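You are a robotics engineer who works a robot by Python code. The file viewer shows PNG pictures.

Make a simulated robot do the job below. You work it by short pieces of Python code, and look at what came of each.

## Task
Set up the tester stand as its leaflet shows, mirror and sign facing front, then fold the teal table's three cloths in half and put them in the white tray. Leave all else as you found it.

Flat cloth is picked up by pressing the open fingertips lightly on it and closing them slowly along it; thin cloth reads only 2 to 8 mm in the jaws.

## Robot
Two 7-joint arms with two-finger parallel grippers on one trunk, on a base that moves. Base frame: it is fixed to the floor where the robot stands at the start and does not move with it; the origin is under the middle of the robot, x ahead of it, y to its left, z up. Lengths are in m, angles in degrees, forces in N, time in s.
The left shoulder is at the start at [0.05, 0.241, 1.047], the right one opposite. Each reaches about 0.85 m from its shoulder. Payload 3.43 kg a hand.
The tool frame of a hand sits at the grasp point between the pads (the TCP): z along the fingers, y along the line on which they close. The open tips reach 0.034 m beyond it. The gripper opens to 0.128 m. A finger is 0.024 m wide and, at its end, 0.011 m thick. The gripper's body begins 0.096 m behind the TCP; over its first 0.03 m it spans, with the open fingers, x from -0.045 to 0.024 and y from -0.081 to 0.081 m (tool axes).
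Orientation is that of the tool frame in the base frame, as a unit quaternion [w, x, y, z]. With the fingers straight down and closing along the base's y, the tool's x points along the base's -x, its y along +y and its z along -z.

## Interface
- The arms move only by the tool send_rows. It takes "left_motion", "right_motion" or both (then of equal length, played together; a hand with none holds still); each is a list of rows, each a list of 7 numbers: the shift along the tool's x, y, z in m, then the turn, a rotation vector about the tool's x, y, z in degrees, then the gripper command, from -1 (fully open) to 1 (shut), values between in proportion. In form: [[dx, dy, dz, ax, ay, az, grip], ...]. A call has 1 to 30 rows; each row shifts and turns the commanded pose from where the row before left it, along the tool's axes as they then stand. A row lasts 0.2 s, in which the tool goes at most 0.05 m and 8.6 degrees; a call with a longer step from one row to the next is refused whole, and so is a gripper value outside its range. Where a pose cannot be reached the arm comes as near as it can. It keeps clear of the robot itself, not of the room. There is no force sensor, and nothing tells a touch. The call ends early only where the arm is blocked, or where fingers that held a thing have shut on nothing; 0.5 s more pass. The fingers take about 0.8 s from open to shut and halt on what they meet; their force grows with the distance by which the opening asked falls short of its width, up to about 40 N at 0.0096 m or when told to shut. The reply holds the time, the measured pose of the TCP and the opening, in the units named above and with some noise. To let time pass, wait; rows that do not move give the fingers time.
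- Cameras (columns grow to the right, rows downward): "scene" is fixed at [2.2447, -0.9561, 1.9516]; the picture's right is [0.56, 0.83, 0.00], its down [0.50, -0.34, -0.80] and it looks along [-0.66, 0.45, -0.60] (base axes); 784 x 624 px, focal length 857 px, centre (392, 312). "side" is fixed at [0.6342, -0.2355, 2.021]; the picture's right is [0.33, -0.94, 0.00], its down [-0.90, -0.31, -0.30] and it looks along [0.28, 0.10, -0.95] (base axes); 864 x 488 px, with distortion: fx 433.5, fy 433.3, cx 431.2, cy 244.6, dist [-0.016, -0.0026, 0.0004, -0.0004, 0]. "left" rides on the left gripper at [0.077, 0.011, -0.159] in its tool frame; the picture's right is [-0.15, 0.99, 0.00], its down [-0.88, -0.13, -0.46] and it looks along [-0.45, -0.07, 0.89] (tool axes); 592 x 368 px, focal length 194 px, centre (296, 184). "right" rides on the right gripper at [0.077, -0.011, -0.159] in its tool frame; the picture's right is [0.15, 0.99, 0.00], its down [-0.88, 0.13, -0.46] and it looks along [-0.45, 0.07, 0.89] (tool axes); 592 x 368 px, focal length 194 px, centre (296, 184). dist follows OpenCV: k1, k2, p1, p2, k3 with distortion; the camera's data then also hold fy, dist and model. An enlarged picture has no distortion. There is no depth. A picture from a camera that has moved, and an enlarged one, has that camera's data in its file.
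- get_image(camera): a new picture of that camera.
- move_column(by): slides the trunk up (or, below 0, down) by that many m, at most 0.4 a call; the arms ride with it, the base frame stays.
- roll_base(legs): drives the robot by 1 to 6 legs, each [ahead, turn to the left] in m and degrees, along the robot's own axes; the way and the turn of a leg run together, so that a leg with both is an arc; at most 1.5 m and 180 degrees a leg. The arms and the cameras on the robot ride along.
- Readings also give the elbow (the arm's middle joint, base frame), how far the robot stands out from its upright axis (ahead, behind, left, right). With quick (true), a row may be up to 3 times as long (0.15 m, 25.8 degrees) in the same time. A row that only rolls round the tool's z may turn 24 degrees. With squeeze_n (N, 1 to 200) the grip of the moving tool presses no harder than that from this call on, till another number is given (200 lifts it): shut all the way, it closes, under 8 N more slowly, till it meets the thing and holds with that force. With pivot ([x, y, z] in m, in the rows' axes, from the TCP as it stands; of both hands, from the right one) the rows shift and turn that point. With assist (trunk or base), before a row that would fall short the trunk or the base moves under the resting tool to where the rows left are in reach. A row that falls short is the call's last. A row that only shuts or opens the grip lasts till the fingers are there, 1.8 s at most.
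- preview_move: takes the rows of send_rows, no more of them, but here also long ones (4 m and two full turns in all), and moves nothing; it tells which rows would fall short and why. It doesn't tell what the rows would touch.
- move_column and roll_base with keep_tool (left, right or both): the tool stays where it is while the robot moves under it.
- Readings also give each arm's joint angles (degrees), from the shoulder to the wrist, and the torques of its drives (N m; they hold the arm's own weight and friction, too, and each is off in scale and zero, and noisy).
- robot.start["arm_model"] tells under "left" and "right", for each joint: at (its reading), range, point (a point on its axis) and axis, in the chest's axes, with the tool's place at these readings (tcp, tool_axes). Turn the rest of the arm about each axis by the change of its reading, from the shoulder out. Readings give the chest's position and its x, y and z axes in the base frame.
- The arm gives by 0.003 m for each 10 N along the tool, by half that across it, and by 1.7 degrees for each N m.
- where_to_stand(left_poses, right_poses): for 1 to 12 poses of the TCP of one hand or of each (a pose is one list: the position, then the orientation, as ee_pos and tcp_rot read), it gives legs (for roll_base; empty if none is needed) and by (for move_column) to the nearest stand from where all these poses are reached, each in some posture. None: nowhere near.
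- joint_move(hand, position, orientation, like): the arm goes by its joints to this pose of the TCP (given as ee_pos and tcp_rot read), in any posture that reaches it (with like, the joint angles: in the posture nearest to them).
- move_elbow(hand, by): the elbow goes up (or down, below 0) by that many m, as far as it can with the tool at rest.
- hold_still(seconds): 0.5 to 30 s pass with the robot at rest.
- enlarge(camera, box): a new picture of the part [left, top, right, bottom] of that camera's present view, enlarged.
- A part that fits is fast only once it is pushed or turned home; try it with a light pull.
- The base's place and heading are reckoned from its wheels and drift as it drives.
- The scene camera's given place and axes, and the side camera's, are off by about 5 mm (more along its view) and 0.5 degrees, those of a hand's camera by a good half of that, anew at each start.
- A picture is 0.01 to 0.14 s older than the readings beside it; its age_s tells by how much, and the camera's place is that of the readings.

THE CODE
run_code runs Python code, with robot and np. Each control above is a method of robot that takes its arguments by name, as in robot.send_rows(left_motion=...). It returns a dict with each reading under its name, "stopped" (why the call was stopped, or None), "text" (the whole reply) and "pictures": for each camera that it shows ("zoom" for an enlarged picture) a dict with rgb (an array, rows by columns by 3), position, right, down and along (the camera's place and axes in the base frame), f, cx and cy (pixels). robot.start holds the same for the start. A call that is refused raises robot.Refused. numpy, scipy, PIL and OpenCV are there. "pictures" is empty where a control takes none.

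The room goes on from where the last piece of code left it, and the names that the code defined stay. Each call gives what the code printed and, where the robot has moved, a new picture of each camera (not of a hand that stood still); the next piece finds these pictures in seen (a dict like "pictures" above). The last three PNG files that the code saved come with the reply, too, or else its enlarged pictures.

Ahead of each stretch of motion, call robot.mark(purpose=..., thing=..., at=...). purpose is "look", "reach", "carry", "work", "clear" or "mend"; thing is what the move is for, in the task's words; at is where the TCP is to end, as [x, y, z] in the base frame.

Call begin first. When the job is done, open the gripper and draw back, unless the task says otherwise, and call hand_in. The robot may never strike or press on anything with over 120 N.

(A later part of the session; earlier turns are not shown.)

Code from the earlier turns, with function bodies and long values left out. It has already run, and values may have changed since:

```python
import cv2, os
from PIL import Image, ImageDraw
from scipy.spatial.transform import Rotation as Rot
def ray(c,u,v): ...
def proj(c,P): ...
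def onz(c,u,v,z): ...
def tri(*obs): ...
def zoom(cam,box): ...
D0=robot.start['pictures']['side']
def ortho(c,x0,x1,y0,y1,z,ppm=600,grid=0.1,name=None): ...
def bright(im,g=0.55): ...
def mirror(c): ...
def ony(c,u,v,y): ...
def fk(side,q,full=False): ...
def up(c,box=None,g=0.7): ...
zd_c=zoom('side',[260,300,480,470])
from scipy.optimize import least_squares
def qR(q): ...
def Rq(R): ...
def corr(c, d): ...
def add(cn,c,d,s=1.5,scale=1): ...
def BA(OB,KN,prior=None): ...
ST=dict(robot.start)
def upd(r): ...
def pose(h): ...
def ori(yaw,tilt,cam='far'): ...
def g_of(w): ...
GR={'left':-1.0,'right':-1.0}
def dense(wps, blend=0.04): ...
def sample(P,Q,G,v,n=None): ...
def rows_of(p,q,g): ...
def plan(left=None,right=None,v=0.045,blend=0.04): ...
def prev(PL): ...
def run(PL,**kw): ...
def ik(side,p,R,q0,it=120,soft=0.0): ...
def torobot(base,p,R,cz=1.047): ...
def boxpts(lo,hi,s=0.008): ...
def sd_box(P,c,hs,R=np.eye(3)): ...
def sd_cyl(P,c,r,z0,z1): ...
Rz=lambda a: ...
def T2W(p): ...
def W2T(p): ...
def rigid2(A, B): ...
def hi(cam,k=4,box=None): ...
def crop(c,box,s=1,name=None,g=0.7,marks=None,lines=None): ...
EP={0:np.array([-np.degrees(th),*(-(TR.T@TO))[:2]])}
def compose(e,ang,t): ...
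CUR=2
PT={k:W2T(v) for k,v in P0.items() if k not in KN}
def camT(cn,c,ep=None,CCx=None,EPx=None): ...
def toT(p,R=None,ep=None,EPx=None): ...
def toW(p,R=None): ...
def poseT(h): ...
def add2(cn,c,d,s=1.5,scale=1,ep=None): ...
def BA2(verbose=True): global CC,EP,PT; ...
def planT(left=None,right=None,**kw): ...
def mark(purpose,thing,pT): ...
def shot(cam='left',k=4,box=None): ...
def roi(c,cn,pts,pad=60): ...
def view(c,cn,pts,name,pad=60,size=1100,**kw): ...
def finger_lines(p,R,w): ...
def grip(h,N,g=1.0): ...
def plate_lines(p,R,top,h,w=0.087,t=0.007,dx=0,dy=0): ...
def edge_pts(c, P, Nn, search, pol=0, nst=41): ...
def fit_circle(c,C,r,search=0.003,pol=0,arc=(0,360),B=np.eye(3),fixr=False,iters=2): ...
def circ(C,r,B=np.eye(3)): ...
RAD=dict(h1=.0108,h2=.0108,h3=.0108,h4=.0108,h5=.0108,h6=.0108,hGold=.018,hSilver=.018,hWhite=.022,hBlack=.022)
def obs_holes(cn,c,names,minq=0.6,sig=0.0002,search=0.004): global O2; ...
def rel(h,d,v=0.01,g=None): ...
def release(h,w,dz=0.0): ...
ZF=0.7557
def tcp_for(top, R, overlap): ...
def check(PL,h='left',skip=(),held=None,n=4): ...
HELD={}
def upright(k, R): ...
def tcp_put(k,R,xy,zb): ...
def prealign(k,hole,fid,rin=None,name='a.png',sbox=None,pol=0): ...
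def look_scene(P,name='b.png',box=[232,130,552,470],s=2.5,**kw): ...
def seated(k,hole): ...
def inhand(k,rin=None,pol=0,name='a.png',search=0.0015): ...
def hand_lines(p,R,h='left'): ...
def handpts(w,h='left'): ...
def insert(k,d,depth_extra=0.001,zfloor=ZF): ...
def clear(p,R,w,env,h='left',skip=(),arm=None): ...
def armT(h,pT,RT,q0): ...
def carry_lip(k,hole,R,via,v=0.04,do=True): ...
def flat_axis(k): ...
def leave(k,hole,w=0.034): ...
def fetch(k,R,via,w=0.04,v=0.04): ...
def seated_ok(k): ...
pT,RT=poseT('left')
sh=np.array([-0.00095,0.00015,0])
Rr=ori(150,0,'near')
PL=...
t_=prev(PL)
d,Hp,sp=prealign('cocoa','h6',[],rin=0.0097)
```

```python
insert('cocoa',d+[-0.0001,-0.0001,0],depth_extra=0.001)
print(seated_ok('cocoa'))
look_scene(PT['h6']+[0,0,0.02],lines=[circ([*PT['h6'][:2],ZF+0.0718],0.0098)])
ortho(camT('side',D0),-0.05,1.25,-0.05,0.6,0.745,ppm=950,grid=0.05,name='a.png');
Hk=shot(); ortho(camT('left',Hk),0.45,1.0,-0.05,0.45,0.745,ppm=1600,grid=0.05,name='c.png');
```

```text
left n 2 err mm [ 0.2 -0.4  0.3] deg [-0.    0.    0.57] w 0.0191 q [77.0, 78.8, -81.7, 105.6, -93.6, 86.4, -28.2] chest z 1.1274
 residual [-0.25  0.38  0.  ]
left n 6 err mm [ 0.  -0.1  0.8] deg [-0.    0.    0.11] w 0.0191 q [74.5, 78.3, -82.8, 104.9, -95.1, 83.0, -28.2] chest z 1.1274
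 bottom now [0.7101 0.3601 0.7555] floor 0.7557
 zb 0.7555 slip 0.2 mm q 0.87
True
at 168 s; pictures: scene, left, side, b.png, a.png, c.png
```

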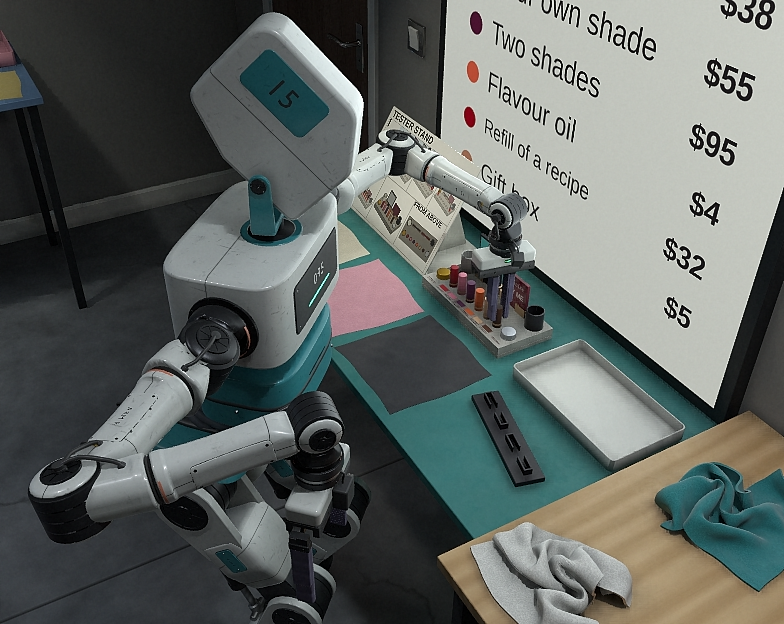

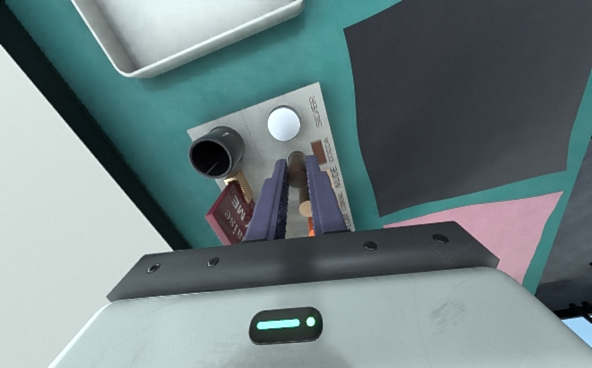

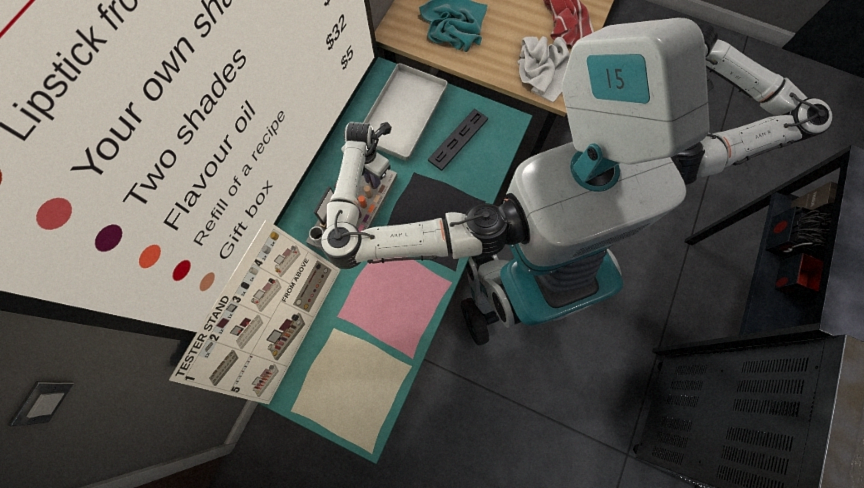

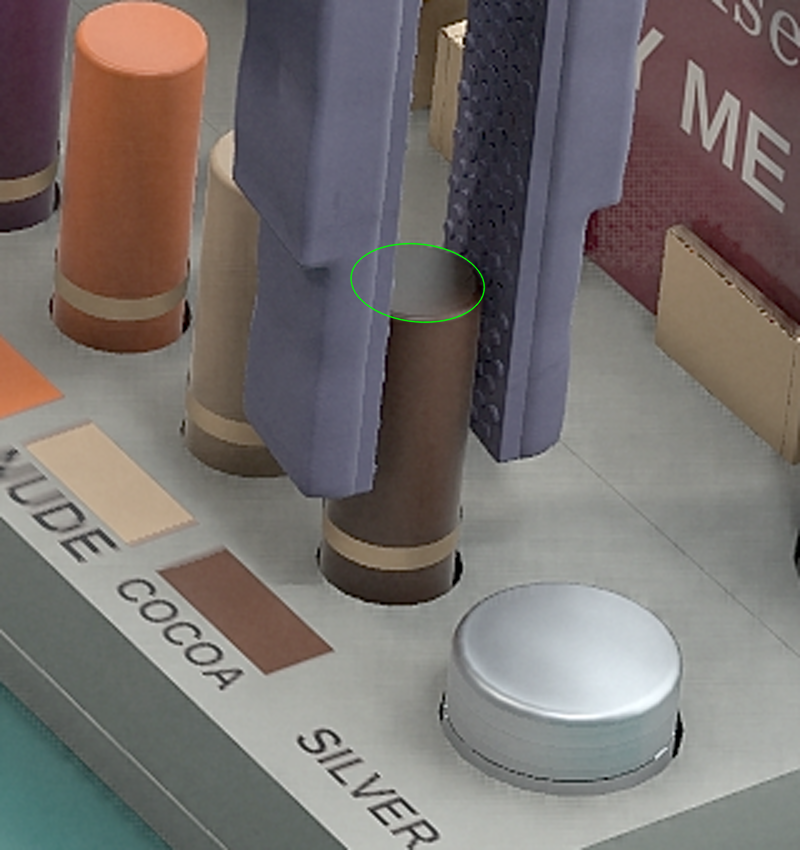

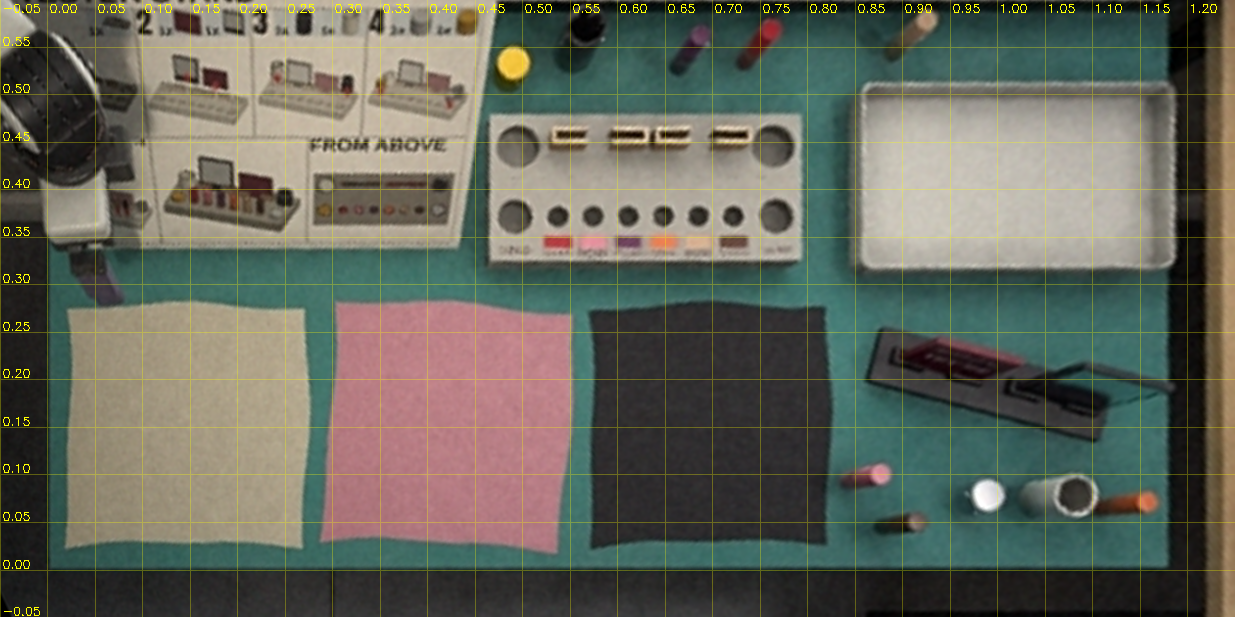

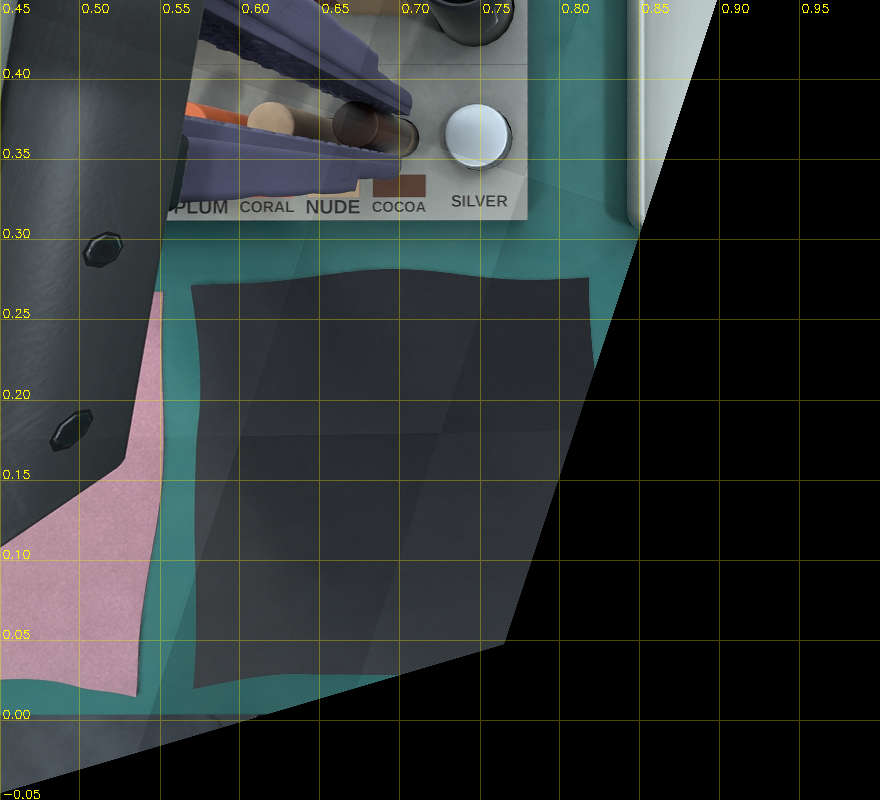

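```python
ZC=0.7450
CL={'black':np.array([[0.571,0.020],[0.570,0.272],[0.818,0.277],[0.820,0.026]]),'pink':np.array([[0.287,0.027],[0.302,0.280],[0.551,0.268],[0.536,0.015]]),'cream':np.array([[0.018,0.02],[0.020,0.273],[0.27,0.273],[0.267,0.02]])}
def trace(cT,a,b,n=120,search=0.012):
    a=np.r_[a,ZC];b=np.r_[b,ZC]; s=np.linspace(0.02,0.98,n); P=a+s[:,None]*(b-a); d=(b-a)/np.linalg.norm(b-a); N=np.tile([-d[1],d[0],0],(n,1))
    off,st=edge_pts(cT,P,N,search,nst=161); return s*np.linalg.norm(b-a),off,st,P+N*off[:,None]
cT=camT('left',Hk); s,off,st,_=trace(cT,CL['black'][1],CL['black'][2],n=480)
from scipy.ndimage import gaussian_filter1d as gf
k2=gf(off,5,order=2)
im=np.full((400,1000,3),255,np.uint8)
cv2.polylines(im,[np.stack([s*4000,200-off*20000],1).astype(np.int32)],False,(0,0,255)); cv2.polylines(im,[np.stack([s*4000,250-k2/np.abs(k2[20:-20]).max()*100],1).astype(np.int32)],False,(255,0,0))
for x in range(0,1000,40): cv2.line(im,(x,390),(x,400),(0,0,0))
Image.fromarray(im).save('a.png')
cD=camT('side',zd_c)
for a,b in((0,3),(1,2)):
    s,off,st,P=trace(cD,CL['cream'][a],CL['cream'][b],n=25); print('cream',P[:,1].round(3))
for a,b in((0,1),(3,2)):
    s,off,st,P=trace(cD,CL['cream'][a],CL['cream'][b],n=9); print('cream u',P[:,0].round(3))
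def oriC(h,yaw=0,lean=9,tilt=0):
    R=ori(0 if h=='left' else 180,lean,'far'); return Rz(yaw)@Rot.from_euler('x',tilt,degrees=True).as_matrix()@R
print(oriC('left',tilt=40)[:,2])
def tipT(tip,R): return np.array(tip,float)-0.034*R[:,2]
def test(base,poses,cz=1.127):
    for n,h,p,R in poses:
        pp,RR=torobot(base,p,R,cz); q,e,m,pts=ik(h,pp,RR,[85,30,-95,90,-95,80,-40] if h=='left' else [85,30,-85,90,-85,80,-40])
        print('%-14s'%n,h[0],'err %.4f'%e,'margin %3.0f'%m,'dist %.3f'%np.linalg.norm(pts[5]-pts[1]),q.round(0))
def pair(n,ul,ur,v,z,tilt=0): return [(n,h,tipT([u,v,z],oriC(h,tilt=tilt)),oriC(h,tilt=tilt)) for h,u in(('left',ul),('right',ur))]
test((0.39,-0.24,125),pair('cream',0.046,0.246,0.147,0.745))
test((0.77,-0.19,110),pair('pink',0.322,0.522,0.147,0.745))
test((0.77,-0.19,80),pair('black',0.598,0.798,0.15,0.745)+pair('tray top',0.902,1.102,0.49,0.88,40)+pair('tray low',0.902,1.102,0.375,0.762,40))
```

```text
cream [0.022 0.023 0.025 0.027 0.028 0.028 0.029 0.029 0.029 0.028 0.028 0.027 0.027 0.027 0.027 0.028 0.028 0.028 0.028 0.028 0.027 0.025 0.024 0.023 0.022]
cream [0.273 0.274 0.274 0.274 0.274 0.275 0.276 0.277 0.278 0.279 0.28  0.281 0.281 0.281 0.28  0.279 0.278 0.276 0.275 0.274 0.273 0.273 0.273 0.273 0.273]
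cream u [0.019 0.021 0.021 0.021 0.022 0.024 0.026 0.025 0.021]
cream u [0.268 0.267 0.269 0.272 0.275 0.276 0.274 0.271 0.27 ]
[ 0.1564  0.6349 -0.7566]
cream          l err 0.0001 margin  38 dist 0.523 [ 79.  18. -94.  70. -89.  77. -74.]
cream          r err 0.0000 margin  29 dist 0.360 [  76.   40.  -97.  115. -110.   73.   24.]
pink           l err 0.0000 margin  41 dist 0.461 [ 79.  57. -95.  90. -87.  74. -79.]
pink           r err 0.0001 margin  22 dist 0.478 [  77.   -1.  -97.   85. -105.   73.   18.]
black          l err 0.0000 margin  10 dist 0.275 [  75.   71. -101.  134. -109.   67.  -14.]
black          r err 0.0000 margin  37 dist 0.394 [  77.   16.  -99.  107. -104.   73.   -7.]
tray top       l err 0.0000 margin  29 dist 0.527 [  89.    6.  -97.   68. -126.   65.  -10.]
tray top       r err 0.0000 margin  60 dist 0.519 [  81.   39.  -82.   71. -104.   49.  -69.]
tray low       l err 0.0000 margin  19 dist 0.468 [  77.    8. -104.   88. -145.   71.   14.]
tray low       r err 0.0001 margin  38 dist 0.437 [  69.   55.  -91.   96. -126.   36.  -47.]
at 168 s; pictures: a.png
```

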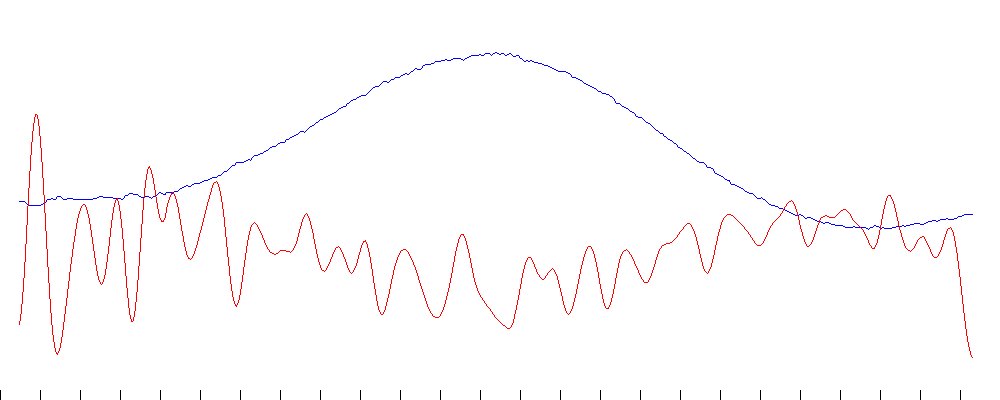

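```python
leave('cocoa','h6')
def baseT():
    b=ST['robot x, y, heading']; p=toT([b[0],b[1],0]); return np.array([p[0],p[1],b[2]+EP[CUR][0]])
def rebase(p,R,bfrom,bto):
    M=Rz(bto[2]-bfrom[2]); return M@(np.array(p)-[bfrom[0],bfrom[1],0])+[bto[0],bto[1],0],M@R
bC=np.array([0.39,-0.24,125]); b0=baseT(); print(b0)
W={h:rebase(p,R,bC,b0) for n,h,p,R in pair('cream',0.045,0.247,0.148,0.85)}
print(W['left'][0],W['right'][0])
p=poseT('left')[0]
PL=planT(left=[(p+[0.004,-0.003,0.06],None),(p+[0.06,-0.04,0.075],None),(W['left'][0],W['left'][1],0.048)],right=[(W['right'][0],W['right'][1],0.048)],v=0.04,blend=0.02)
check(PL,'left');check(PL,'right'); print(prev(PL))
```

```text
released 0.0339 [0.7103 0.3606 0.834 ]
[ 0.7229 -0.2238 44.8983]
[1.0449 0.1881 0.8836] [ 1.0814 -0.0214  0.8836]
clear [(0.007, 'cocoa', 'fin', 0), (0.016, 'nude', 'fin', 0), (0.019, 'silver', 'fin', 0), (0.025, 'stand', 'fin', 0)] joint margin 20 rows 20 q [ 83.  19. -80.  74. -90.  92. -71.]
clear [(0.154, 'rack', 'fin', 20), (0.312, 'tray', 'fin', 20), (0.425, 'stand', 'fin', 20), (0.458, 'silver', 'fin', 20)] joint margin 12 rows 20 q [  62.   35.  -61.  119. -108.  103.   20.]
every row is in reach
at 168 s; pictures: scene, left, side
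```

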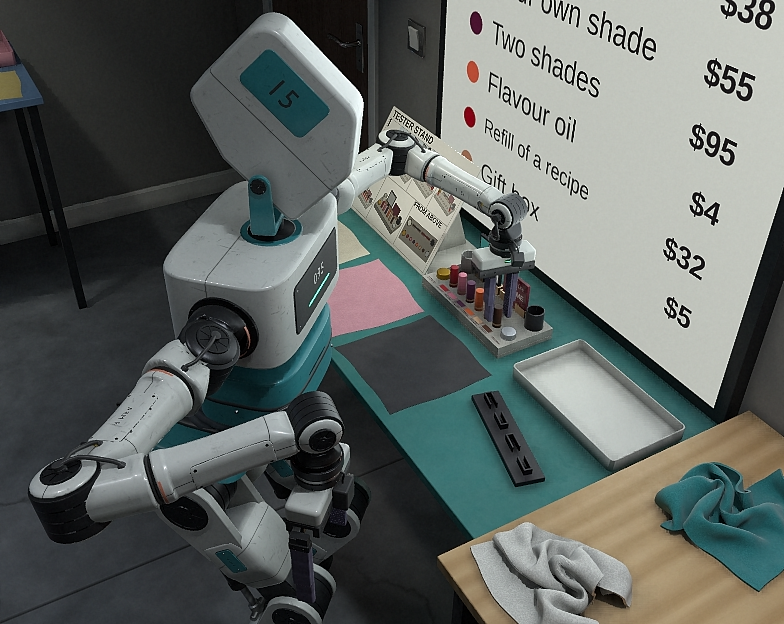

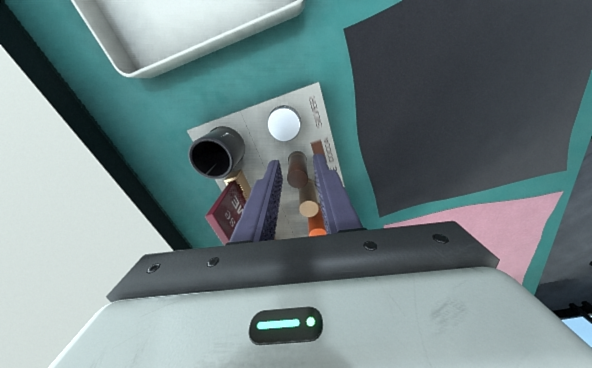

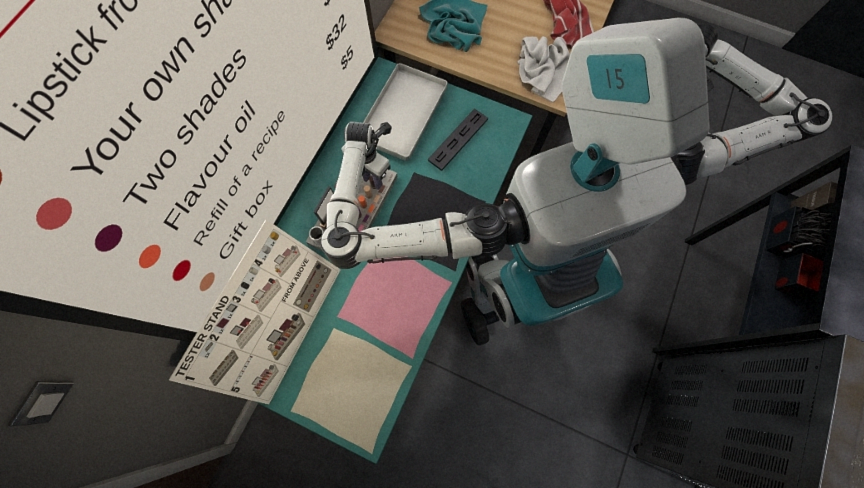

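```python
mark('reach','cream cloth',[0.045,0.148,0.78])
run(PL)
zs_done=zoom('scene',[405,215,575,365]); crop(zs_done,[0,0,784,624],1.3,'a.png')
zd_done=zoom('side',[280,145,420,270]); crop(zd_done,[150,0,750,488],1.8,'b.png');
```

```text
left n 20 err mm [-0.5 -1.5  0.1] deg [0.31 0.04 0.03] w 0.0481 q [84.5, 19.4, -83.0, 74.1, -88.1, 90.7, -70.7] chest z 1.1269
right n 20 err mm [ 0.4  0.3 -0.1] deg [ 0.18 -0.01 -0.13] w 0.047 q [64.1, 36.3, -62.8, 119.4, -106.7, 100.7, 20.1] chest z 1.1269
at 173 s; pictures: scene, right, left, side, a.png, b.png
```

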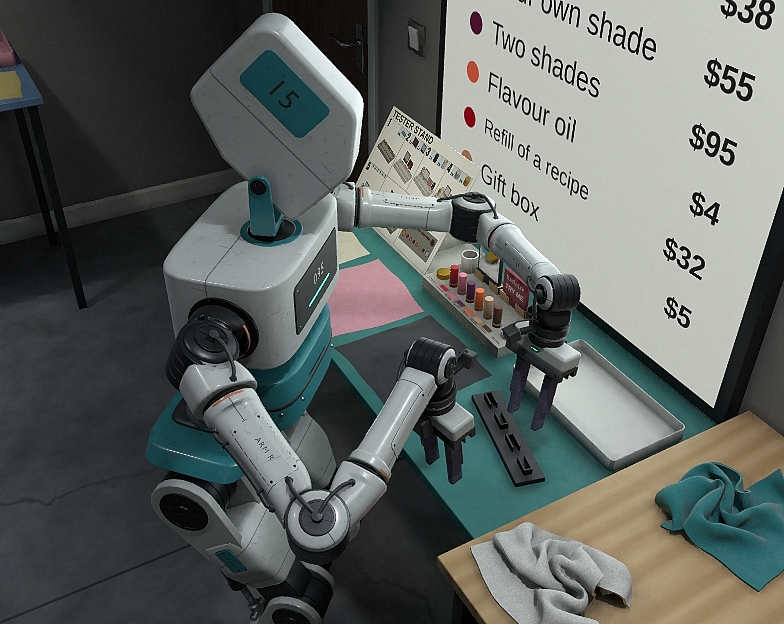

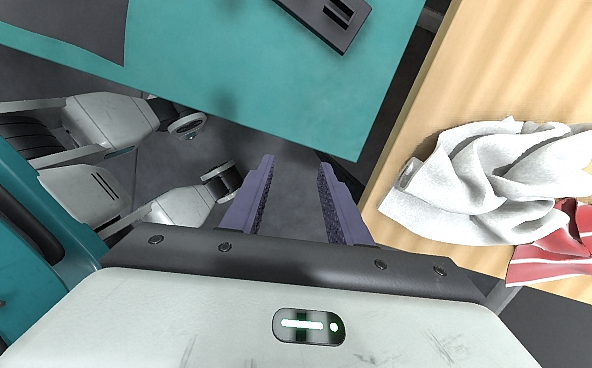

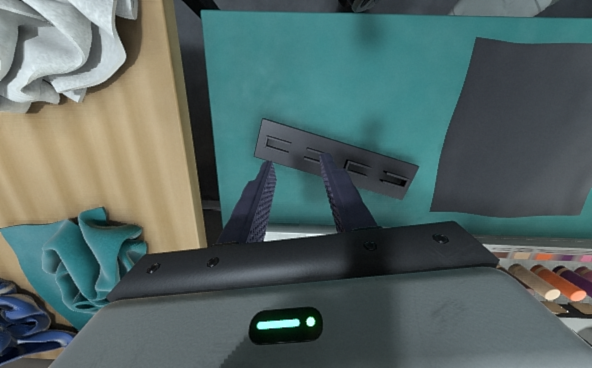

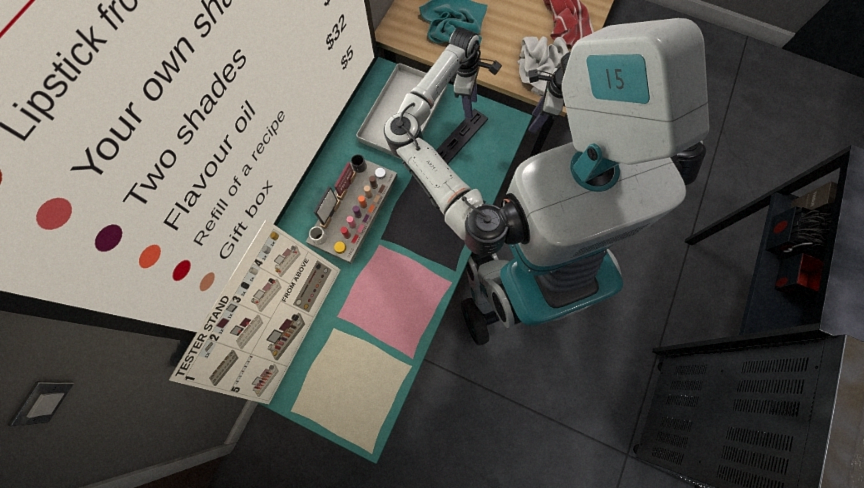

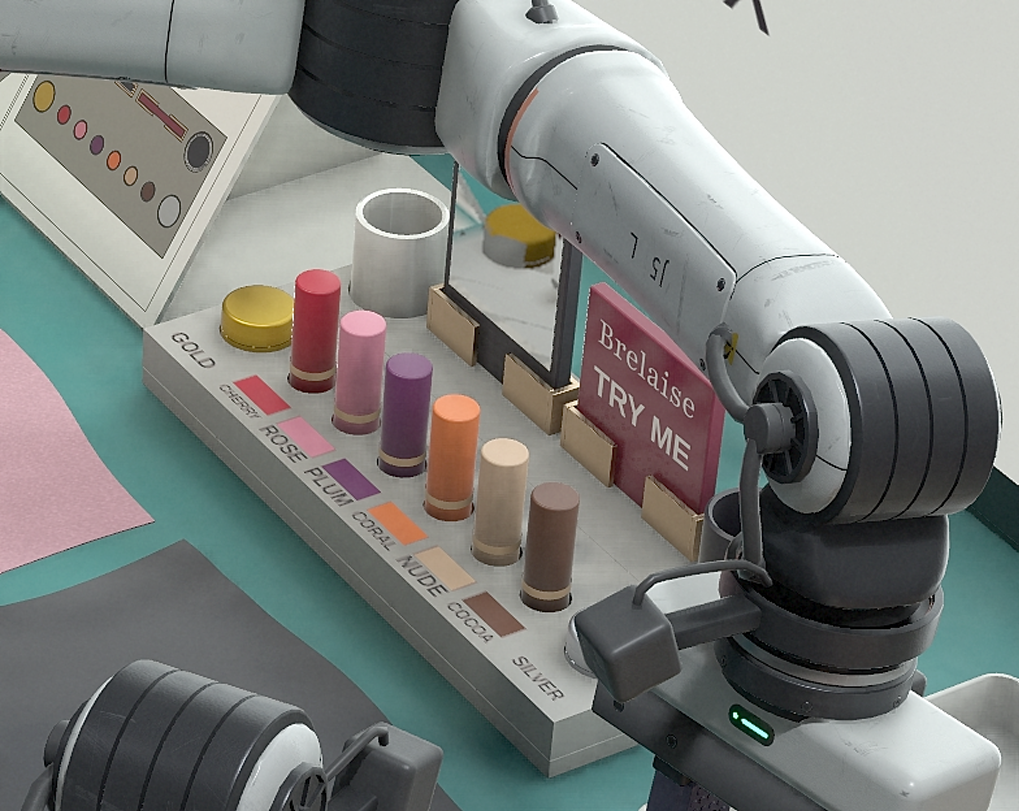

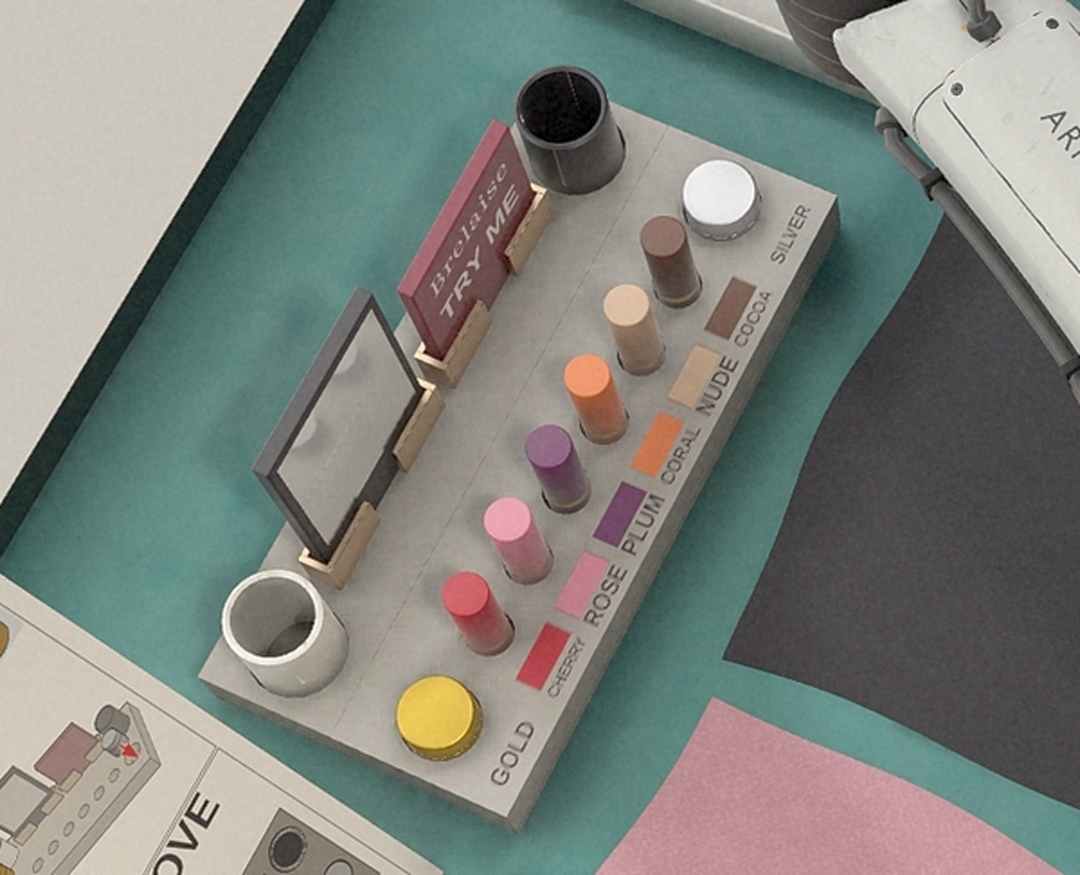

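```python
r=upd(robot.roll_base(legs=[[-0.286,0],[0,80.1],[0.227,0]]))
print(r['text']); print(baseT())
EP[3]=EP[2].copy(); CUR=3
HL=shot('left'); HR=shot('right')
a=ortho(camT('left',HL),-0.1,0.6,-0.05,0.4,ZC,ppm=1400,grid=0.05); b=ortho(camT('right',HR),-0.1,0.6,-0.05,0.4,ZC,ppm=1400,grid=0.05)
Image.fromarray(a).save('a.png');Image.fromarray(b).save('b.png')
```

```text
t: 180.0
left_ee_pos: [0.4137, -0.0435, 0.8835]
left_tcp_rot: [0.002, 0.997, -0.032, 0.077]
left_gripper_width: 0.0481
left_joint angles: [84.5, 19.6, -82.9, 74.2, -88.1, 90.6, -70.7]
left_joint torques: [16.6, 2.65, 6.55, 0.84, 0.26, 0.09, -0.07]
left_elbow: [0.281, -0.326, 1.1]
right_ee_pos: [0.625, -0.0562, 0.8832]
right_tcp_rot: [-0.078, 0.032, 0.996, 0.002]
right_gripper_width: 0.047
right_joint angles: [64.2, 36.2, -62.9, 119.4, -106.6, 100.9, 20.2]
right_joint torques: [11.85, 1.08, 5.9, 1.69, -0.04, -0.21, 0.0]
right_elbow: [0.94, 0.008, 1.021]
trunk travel left (down, up): [-0.298, 0.103]
robot x, y, heading: [0.7415, -0.454, 121.6]
stands out: [0.6, 0.28, 0.39, 0.48]
chest position: [0.74, -0.4521, 1.1269]
chest axes: [[-0.5209, 0.8536, -0.0003], [-0.8536, -0.5209, 0.0], [-0.0002, 0.0003, 1.0]]
[  0.3914  -0.2462 125.9983]
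at 180 s; pictures: scene, right, left, side, a.png, b.png
```

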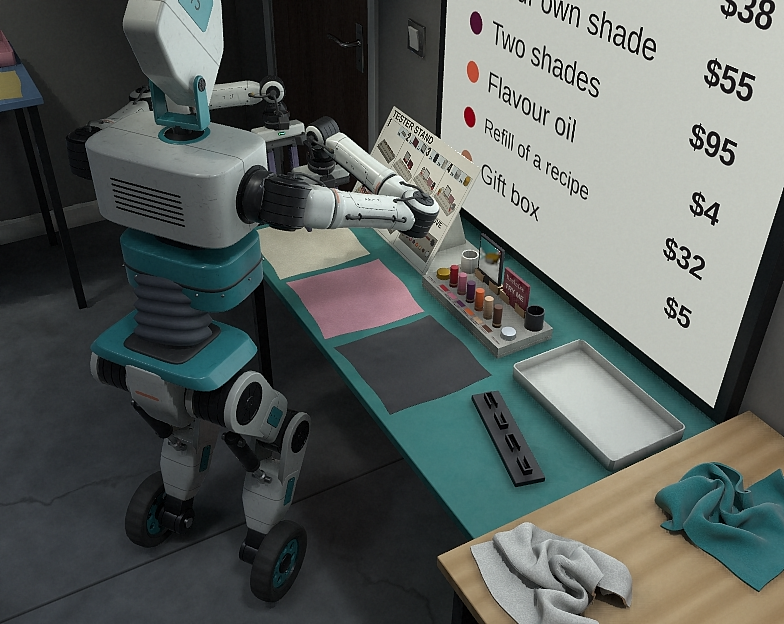

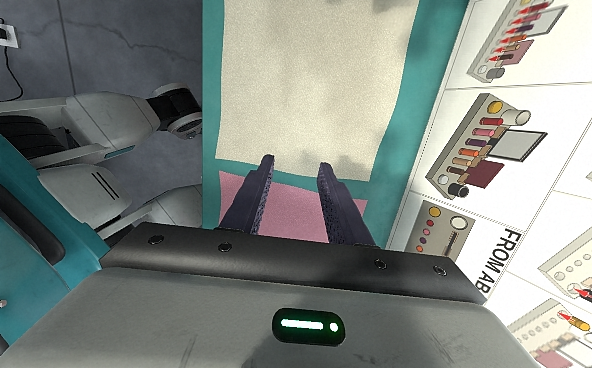

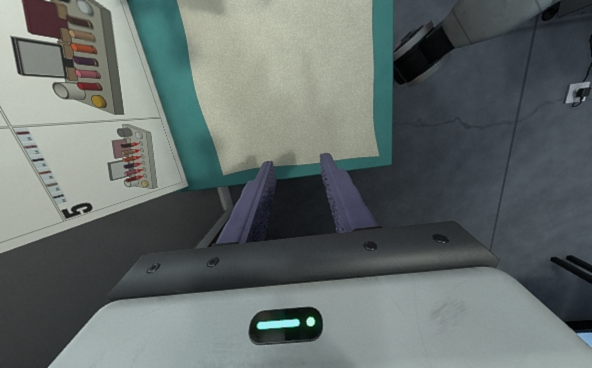

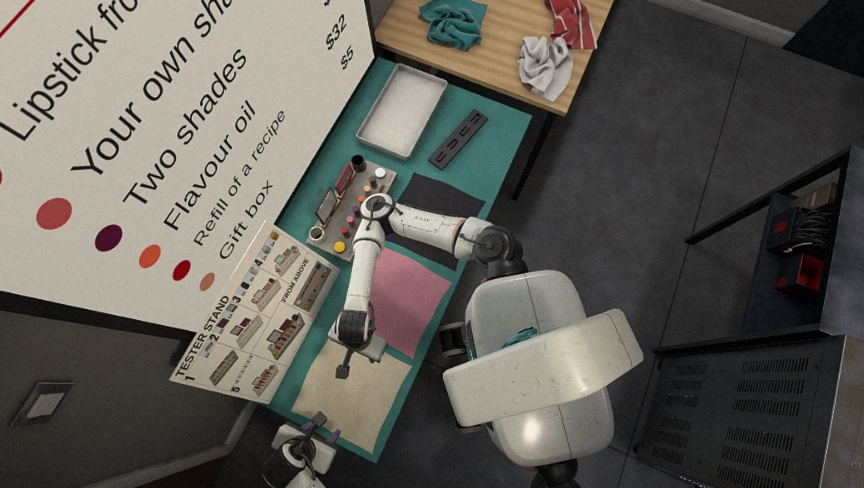

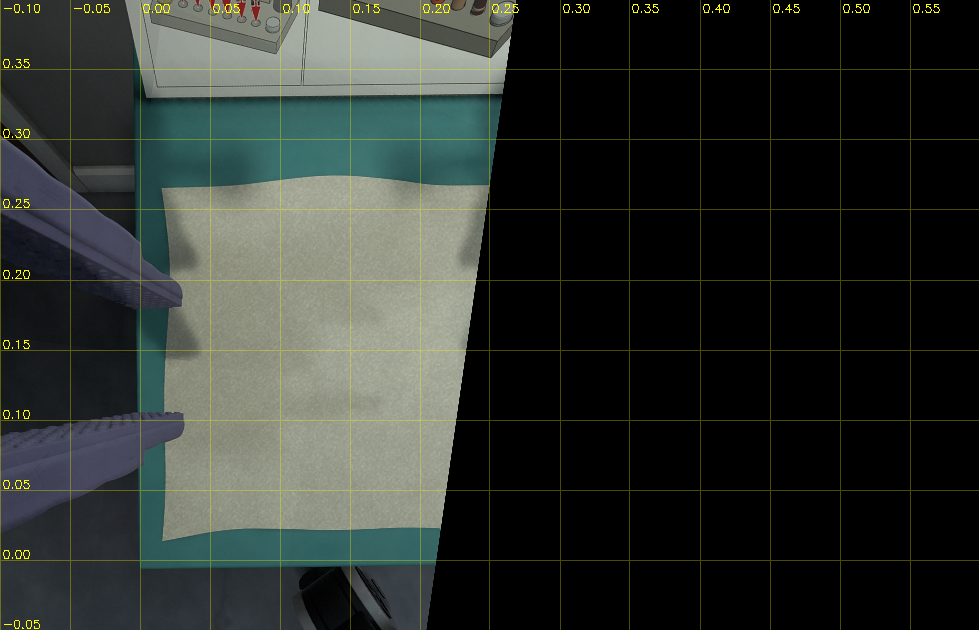

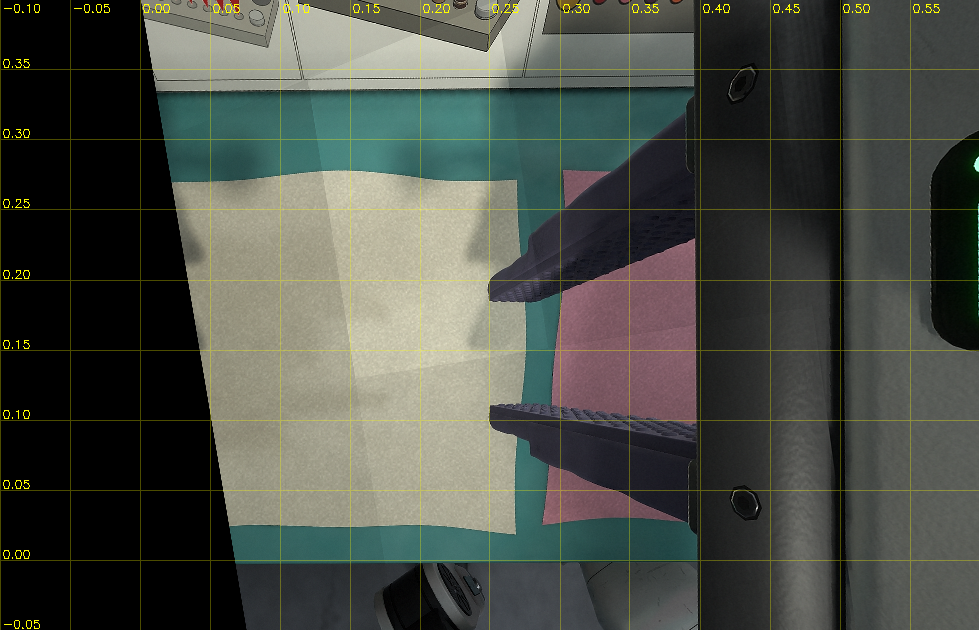

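```python
from scipy.spatial import cKDTree
def outline(cT,C,edges=((0,1),(1,2),(3,2),(0,3)),n=60,search=0.013):
    out={}
    for a,b in edges:
        s,off,st,P=trace(cT,C[a],C[b],n=n,search=search); out[(a,b)]=(P,st)
    return out
def ref_outline(cT,C):
    o=outline(cT,C,n=80); R={}
    for k,(P,st) in o.items():
        m=st>0.4*np.median(st); s=np.linspace(0,1,len(P)); co=[np.polyfit(s[m],P[m,i],7) for i in(0,1)]
        for _ in range(3):
            e=np.hypot(*[np.polyval(co[i],s)-P[:,i] for i in(0,1)]); m2=m&(e<max(0.0006,2*np.median(e[m]))); co=[np.polyfit(s[m2],P[m2,i],7) for i in(0,1)]
        ss=np.linspace(-0.02,1.02,600); R[k]=np.stack([np.polyval(c_,ss) for c_ in co],1)
    return R
REF={'cream':ref_outline(camT('side',zd_c),CL['cream'])}
def register(cT,names,label=''):
    P=[];Q=[]
    for n in names:
        for k,(p,st) in outline(cT,CL[n],search=0.016).items():
            m=st>2; 
            if m.sum()>4: P.append(p[m,:2]);Q.append((cKDTree(REF[n][k]),m.sum()))
    c0=np.vstack(P).mean(0)
    def f(x):
        R=Rz(np.degrees(x[0]))[:2,:2]; return np.concatenate([q[0].query((p-c0)@R.T+c0+x[1:])[0] for p,q in zip(P,Q)])
    x=np.zeros(3)
    for fs in(0.004,0.001,0.0004): s=least_squares(f,x,loss='cauchy',f_scale=fs,diff_step=None,x_scale=[0.01,0.002,0.002],jac=lambda x:np.stack([(f(x+e)-f(x-e))/(2*e.sum()) for e in np.diag([1e-3,2e-4,2e-4])],1)); x=s.x
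    print(label,'yaw %.2f shift mm'%np.degrees(x[0]),(x[1:]*1000).round(1),'about',c0.round(3),'inliers %d/%d'%((s.fun<0.0007).sum(),len(s.fun)))
    return x,c0
def apply_reg(x,c0):
    a=np.degrees(x[0]); R=Rz(a)[:2,:2]; e=EP[CUR]; EP[CUR]=np.r_[e[0]+a,R@(e[1:]-c0)+c0+x[1:]]
apply_reg(*register(camT('left',HL),['cream'],'left'))
register(camT('left',HL),['cream'],'left'); register(camT('right',HR),['cream'],'right')
def midpoint(n,frac):
    R=REF[n]; i=int(round((frac+0.02)/1.04*599)); a=R[(0,3)][i]; b=R[(1,2)][i]; return (a+b)/2,b-a
for fr in(0.02,0.1,0.5,0.9,0.98): print(fr,midpoint('cream',fr))
print(REF['cream'][(0,1)][300],REF['cream'][(3,2)][300],baseT(),poseT('left')[0],poseT('right')[0])
```

```text
left yaw -0.63 shift mm [4.1 6.8] about [0.087 0.151] inliers 150/161
left yaw 0.00 shift mm [-0. -0.] about [0.089 0.157] inliers 152/163
right yaw 0.34 shift mm [-4.2 -2.9] about [0.199 0.159] inliers 144/166
0.02 (array([0.0288, 0.148 ]), array([0.002 , 0.2512]))
0.1 (array([0.0479, 0.1498]), array([0.0021, 0.248 ]))
0.5 (array([0.144, 0.154]), array([0.0025, 0.2538]))
0.9 (array([0.2396, 0.1486]), array([0.0029, 0.2479]))
0.98 (array([0.2587, 0.1476]), array([0.003, 0.251]))
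[0.0217 0.1467] [0.2753 0.1466] [  0.3911  -0.2428 125.3728] [0.037  0.1453 0.8835] [0.2487 0.1465 0.8832]
at 180 s; pictures: none, as the robot has not moved
```

```python
def tips(h):
    p,R=poseT(h); return p+0.034*R[:,2]
def both(L,R_,**kw): return planT(left=L,right=R_,**kw)
def pp(h,xy,z,yaw=0,tilt=0,w=None,lean=9):
    R=oriC(h,yaw,lean,tilt); return (tipT([xy[0],xy[1],z],R),R,w)
pl=np.array([0.048,0.149]);pr=np.array([0.247,0.148])
mark('reach','cream cloth',pp('left',pl,0.7455)[0])
PL=both([pp('left',pl,0.79),pp('left',pl,0.752)],[pp('right',pr,0.79),pp('right',pr,0.752)],v=0.03,blend=0.02); print(prev(PL)); run(PL)
tq0={h:np.array(ST[h+'_joint torques']) for h in('left','right')}
run(both([pp('left',pl,0.7452)],[pp('right',pr,0.7452)],v=0.004,blend=0))
for h in('left','right'): print(h,tips(h),np.array(ST[h+'_joint torques'])-tq0[h])
def handview(h,name,box=[222,92,370,230],s=1.5,g=0.7):
    c=shot(h,4,box); return bright(cv2.resize(c['rgb'],None,fx=s,fy=s),g)
def hv2(name='a.png',box=[148,46,444,276],s=0.6): Image.fromarray(np.hstack([handview('left',0,box,s),handview('right',0,box,s)])).save(name)
hv2()
```

```text
every row is in reach
left n 5 err mm [ 0.4  0.3 -0.3] deg [0.06 0.17 0.1 ] w 0.0481 q [75.8, 17.2, -87.1, 69.7, -93.7, 81.4, -73.4] chest z 1.1269
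right n 5 err mm [-0.1  0.9 -0.3] deg [-0.06 -0.04  0.1 ] w 0.047 q [54.2, 38.1, -69.9, 115.9, -118.9, 89.8, 15.7] chest z 1.1269
left n 3 err mm [-0.2  0.5  2.2] deg [-0.06 -0.18  0.09] w 0.0481 q [75.3, 16.9, -87.1, 68.6, -93.5, 81.1, -74.2] chest z 1.1271
right n 3 err mm [-0.7 -0.   2.6] deg [0.06 0.07 0.09] w 0.047 q [53.8, 38.0, -70.2, 115.7, -119.5, 89.2, 15.7] chest z 1.1271
left [0.0479 0.1494 0.7474] [-2.9  -0.81 -1.19 -0.71 -0.18  0.02 -0.04]
right [0.2463 0.1479 0.7478] [-2.29  1.19 -1.61  0.28  0.45  0.33 -0.03]
at 182 s; pictures: scene, right, left, side, a.png
```

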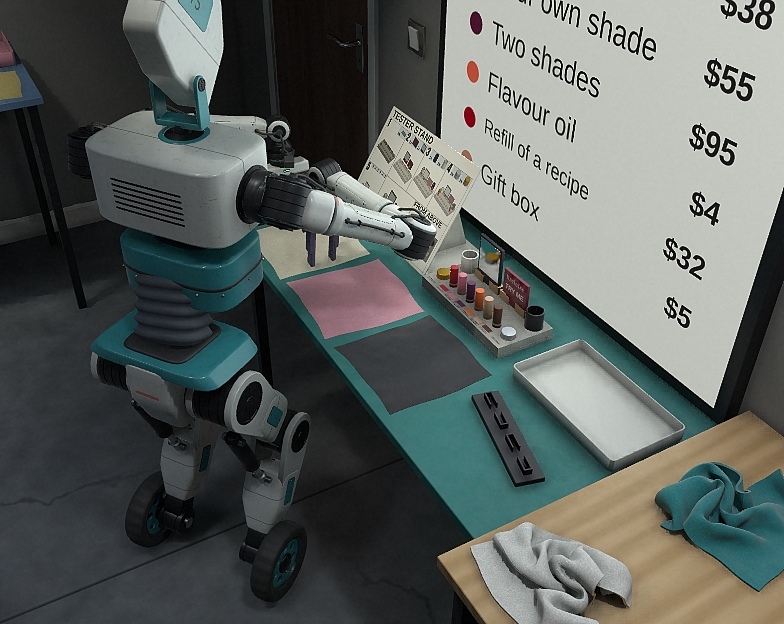

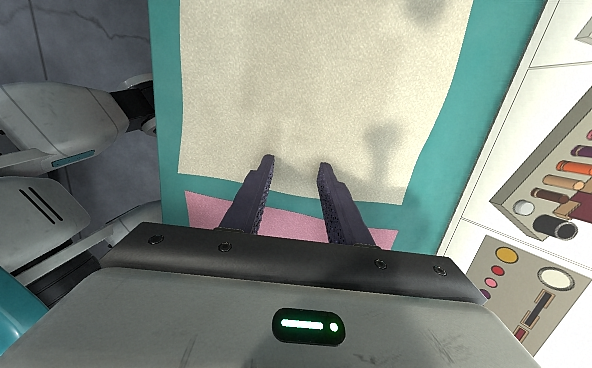

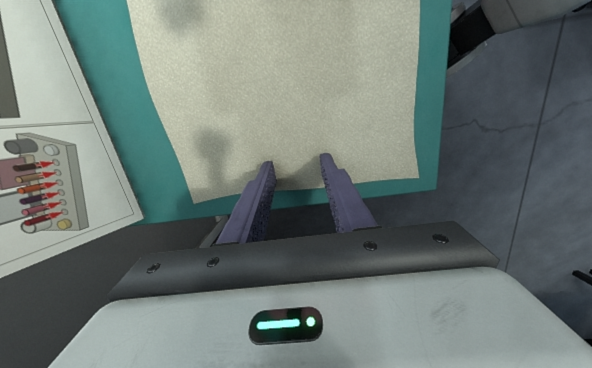

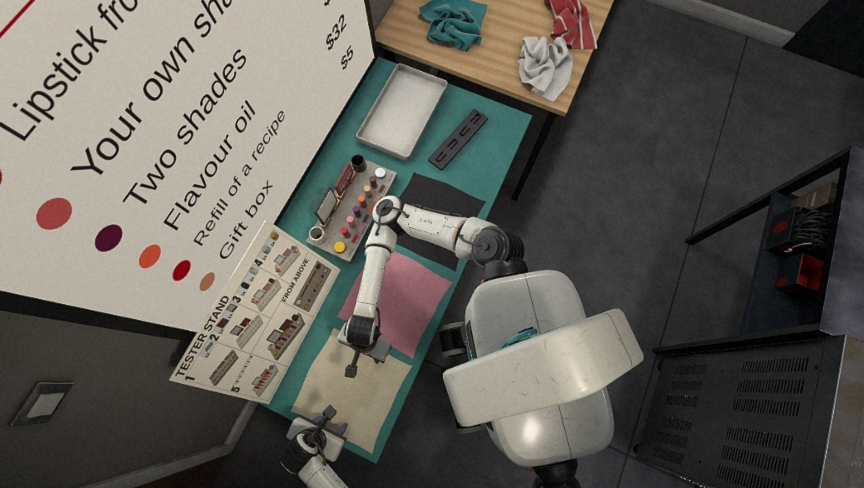

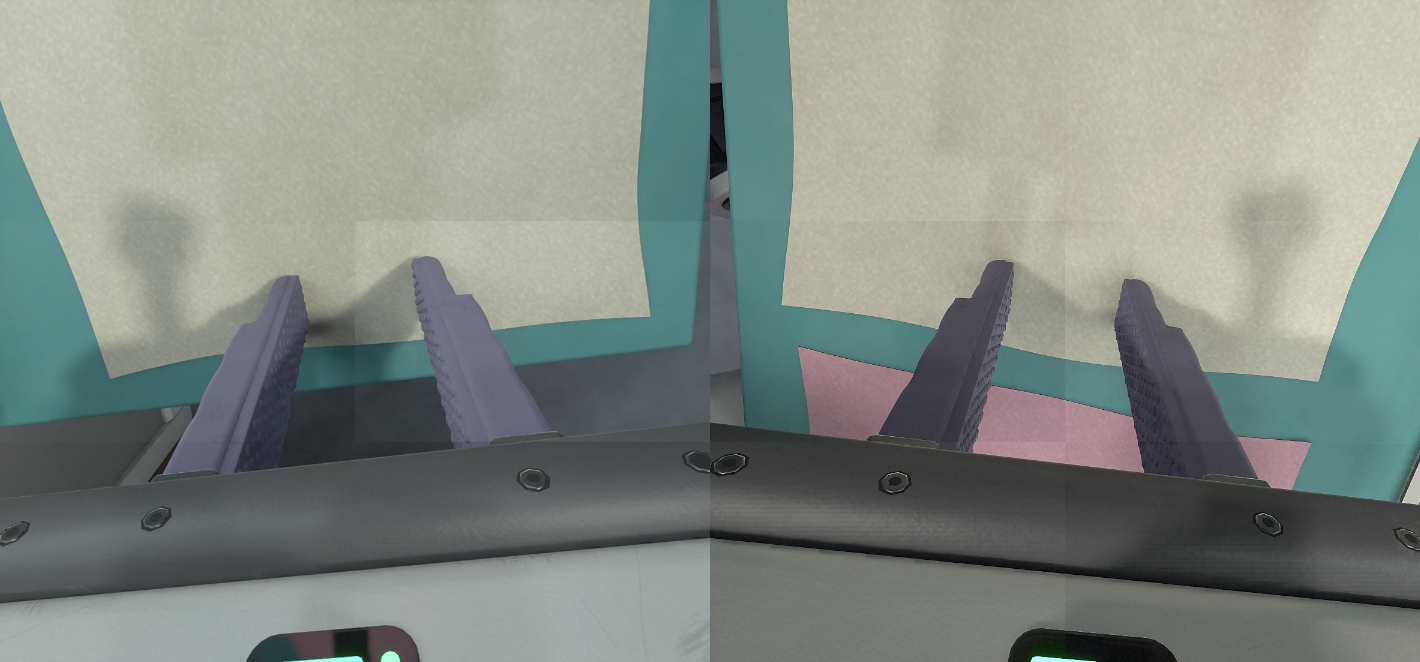

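```python
def pinch(N=25):
    rows=[[0,0,0,0,0,0,g_of(w)] for w in(0.042,0.036,0.030,0.024,0.018,0.013)]+[[0,0,0,0,0,0,1.0]]
    r=upd(robot.send_rows(left_motion=rows,right_motion=rows,squeeze_n=N)); GR['left']=GR['right']=1.0
    print('widths',ST['left_gripper_width'],ST['right_gripper_width'],'t',ST['t'],tips('left'),tips('right'))
mark('work','cream cloth',poseT('left')[0])
pinch(); hv2()
c=zoom('side',[260,310,440,470]); crop(c,[100,0,800,488],1.6,'b.png');
```

```text
widths 0.002 0.002 t 186.5 [0.0482 0.1495 0.7474] [0.246  0.1477 0.7479]
at 187 s; pictures: scene, right, left, side, a.png, b.png
```

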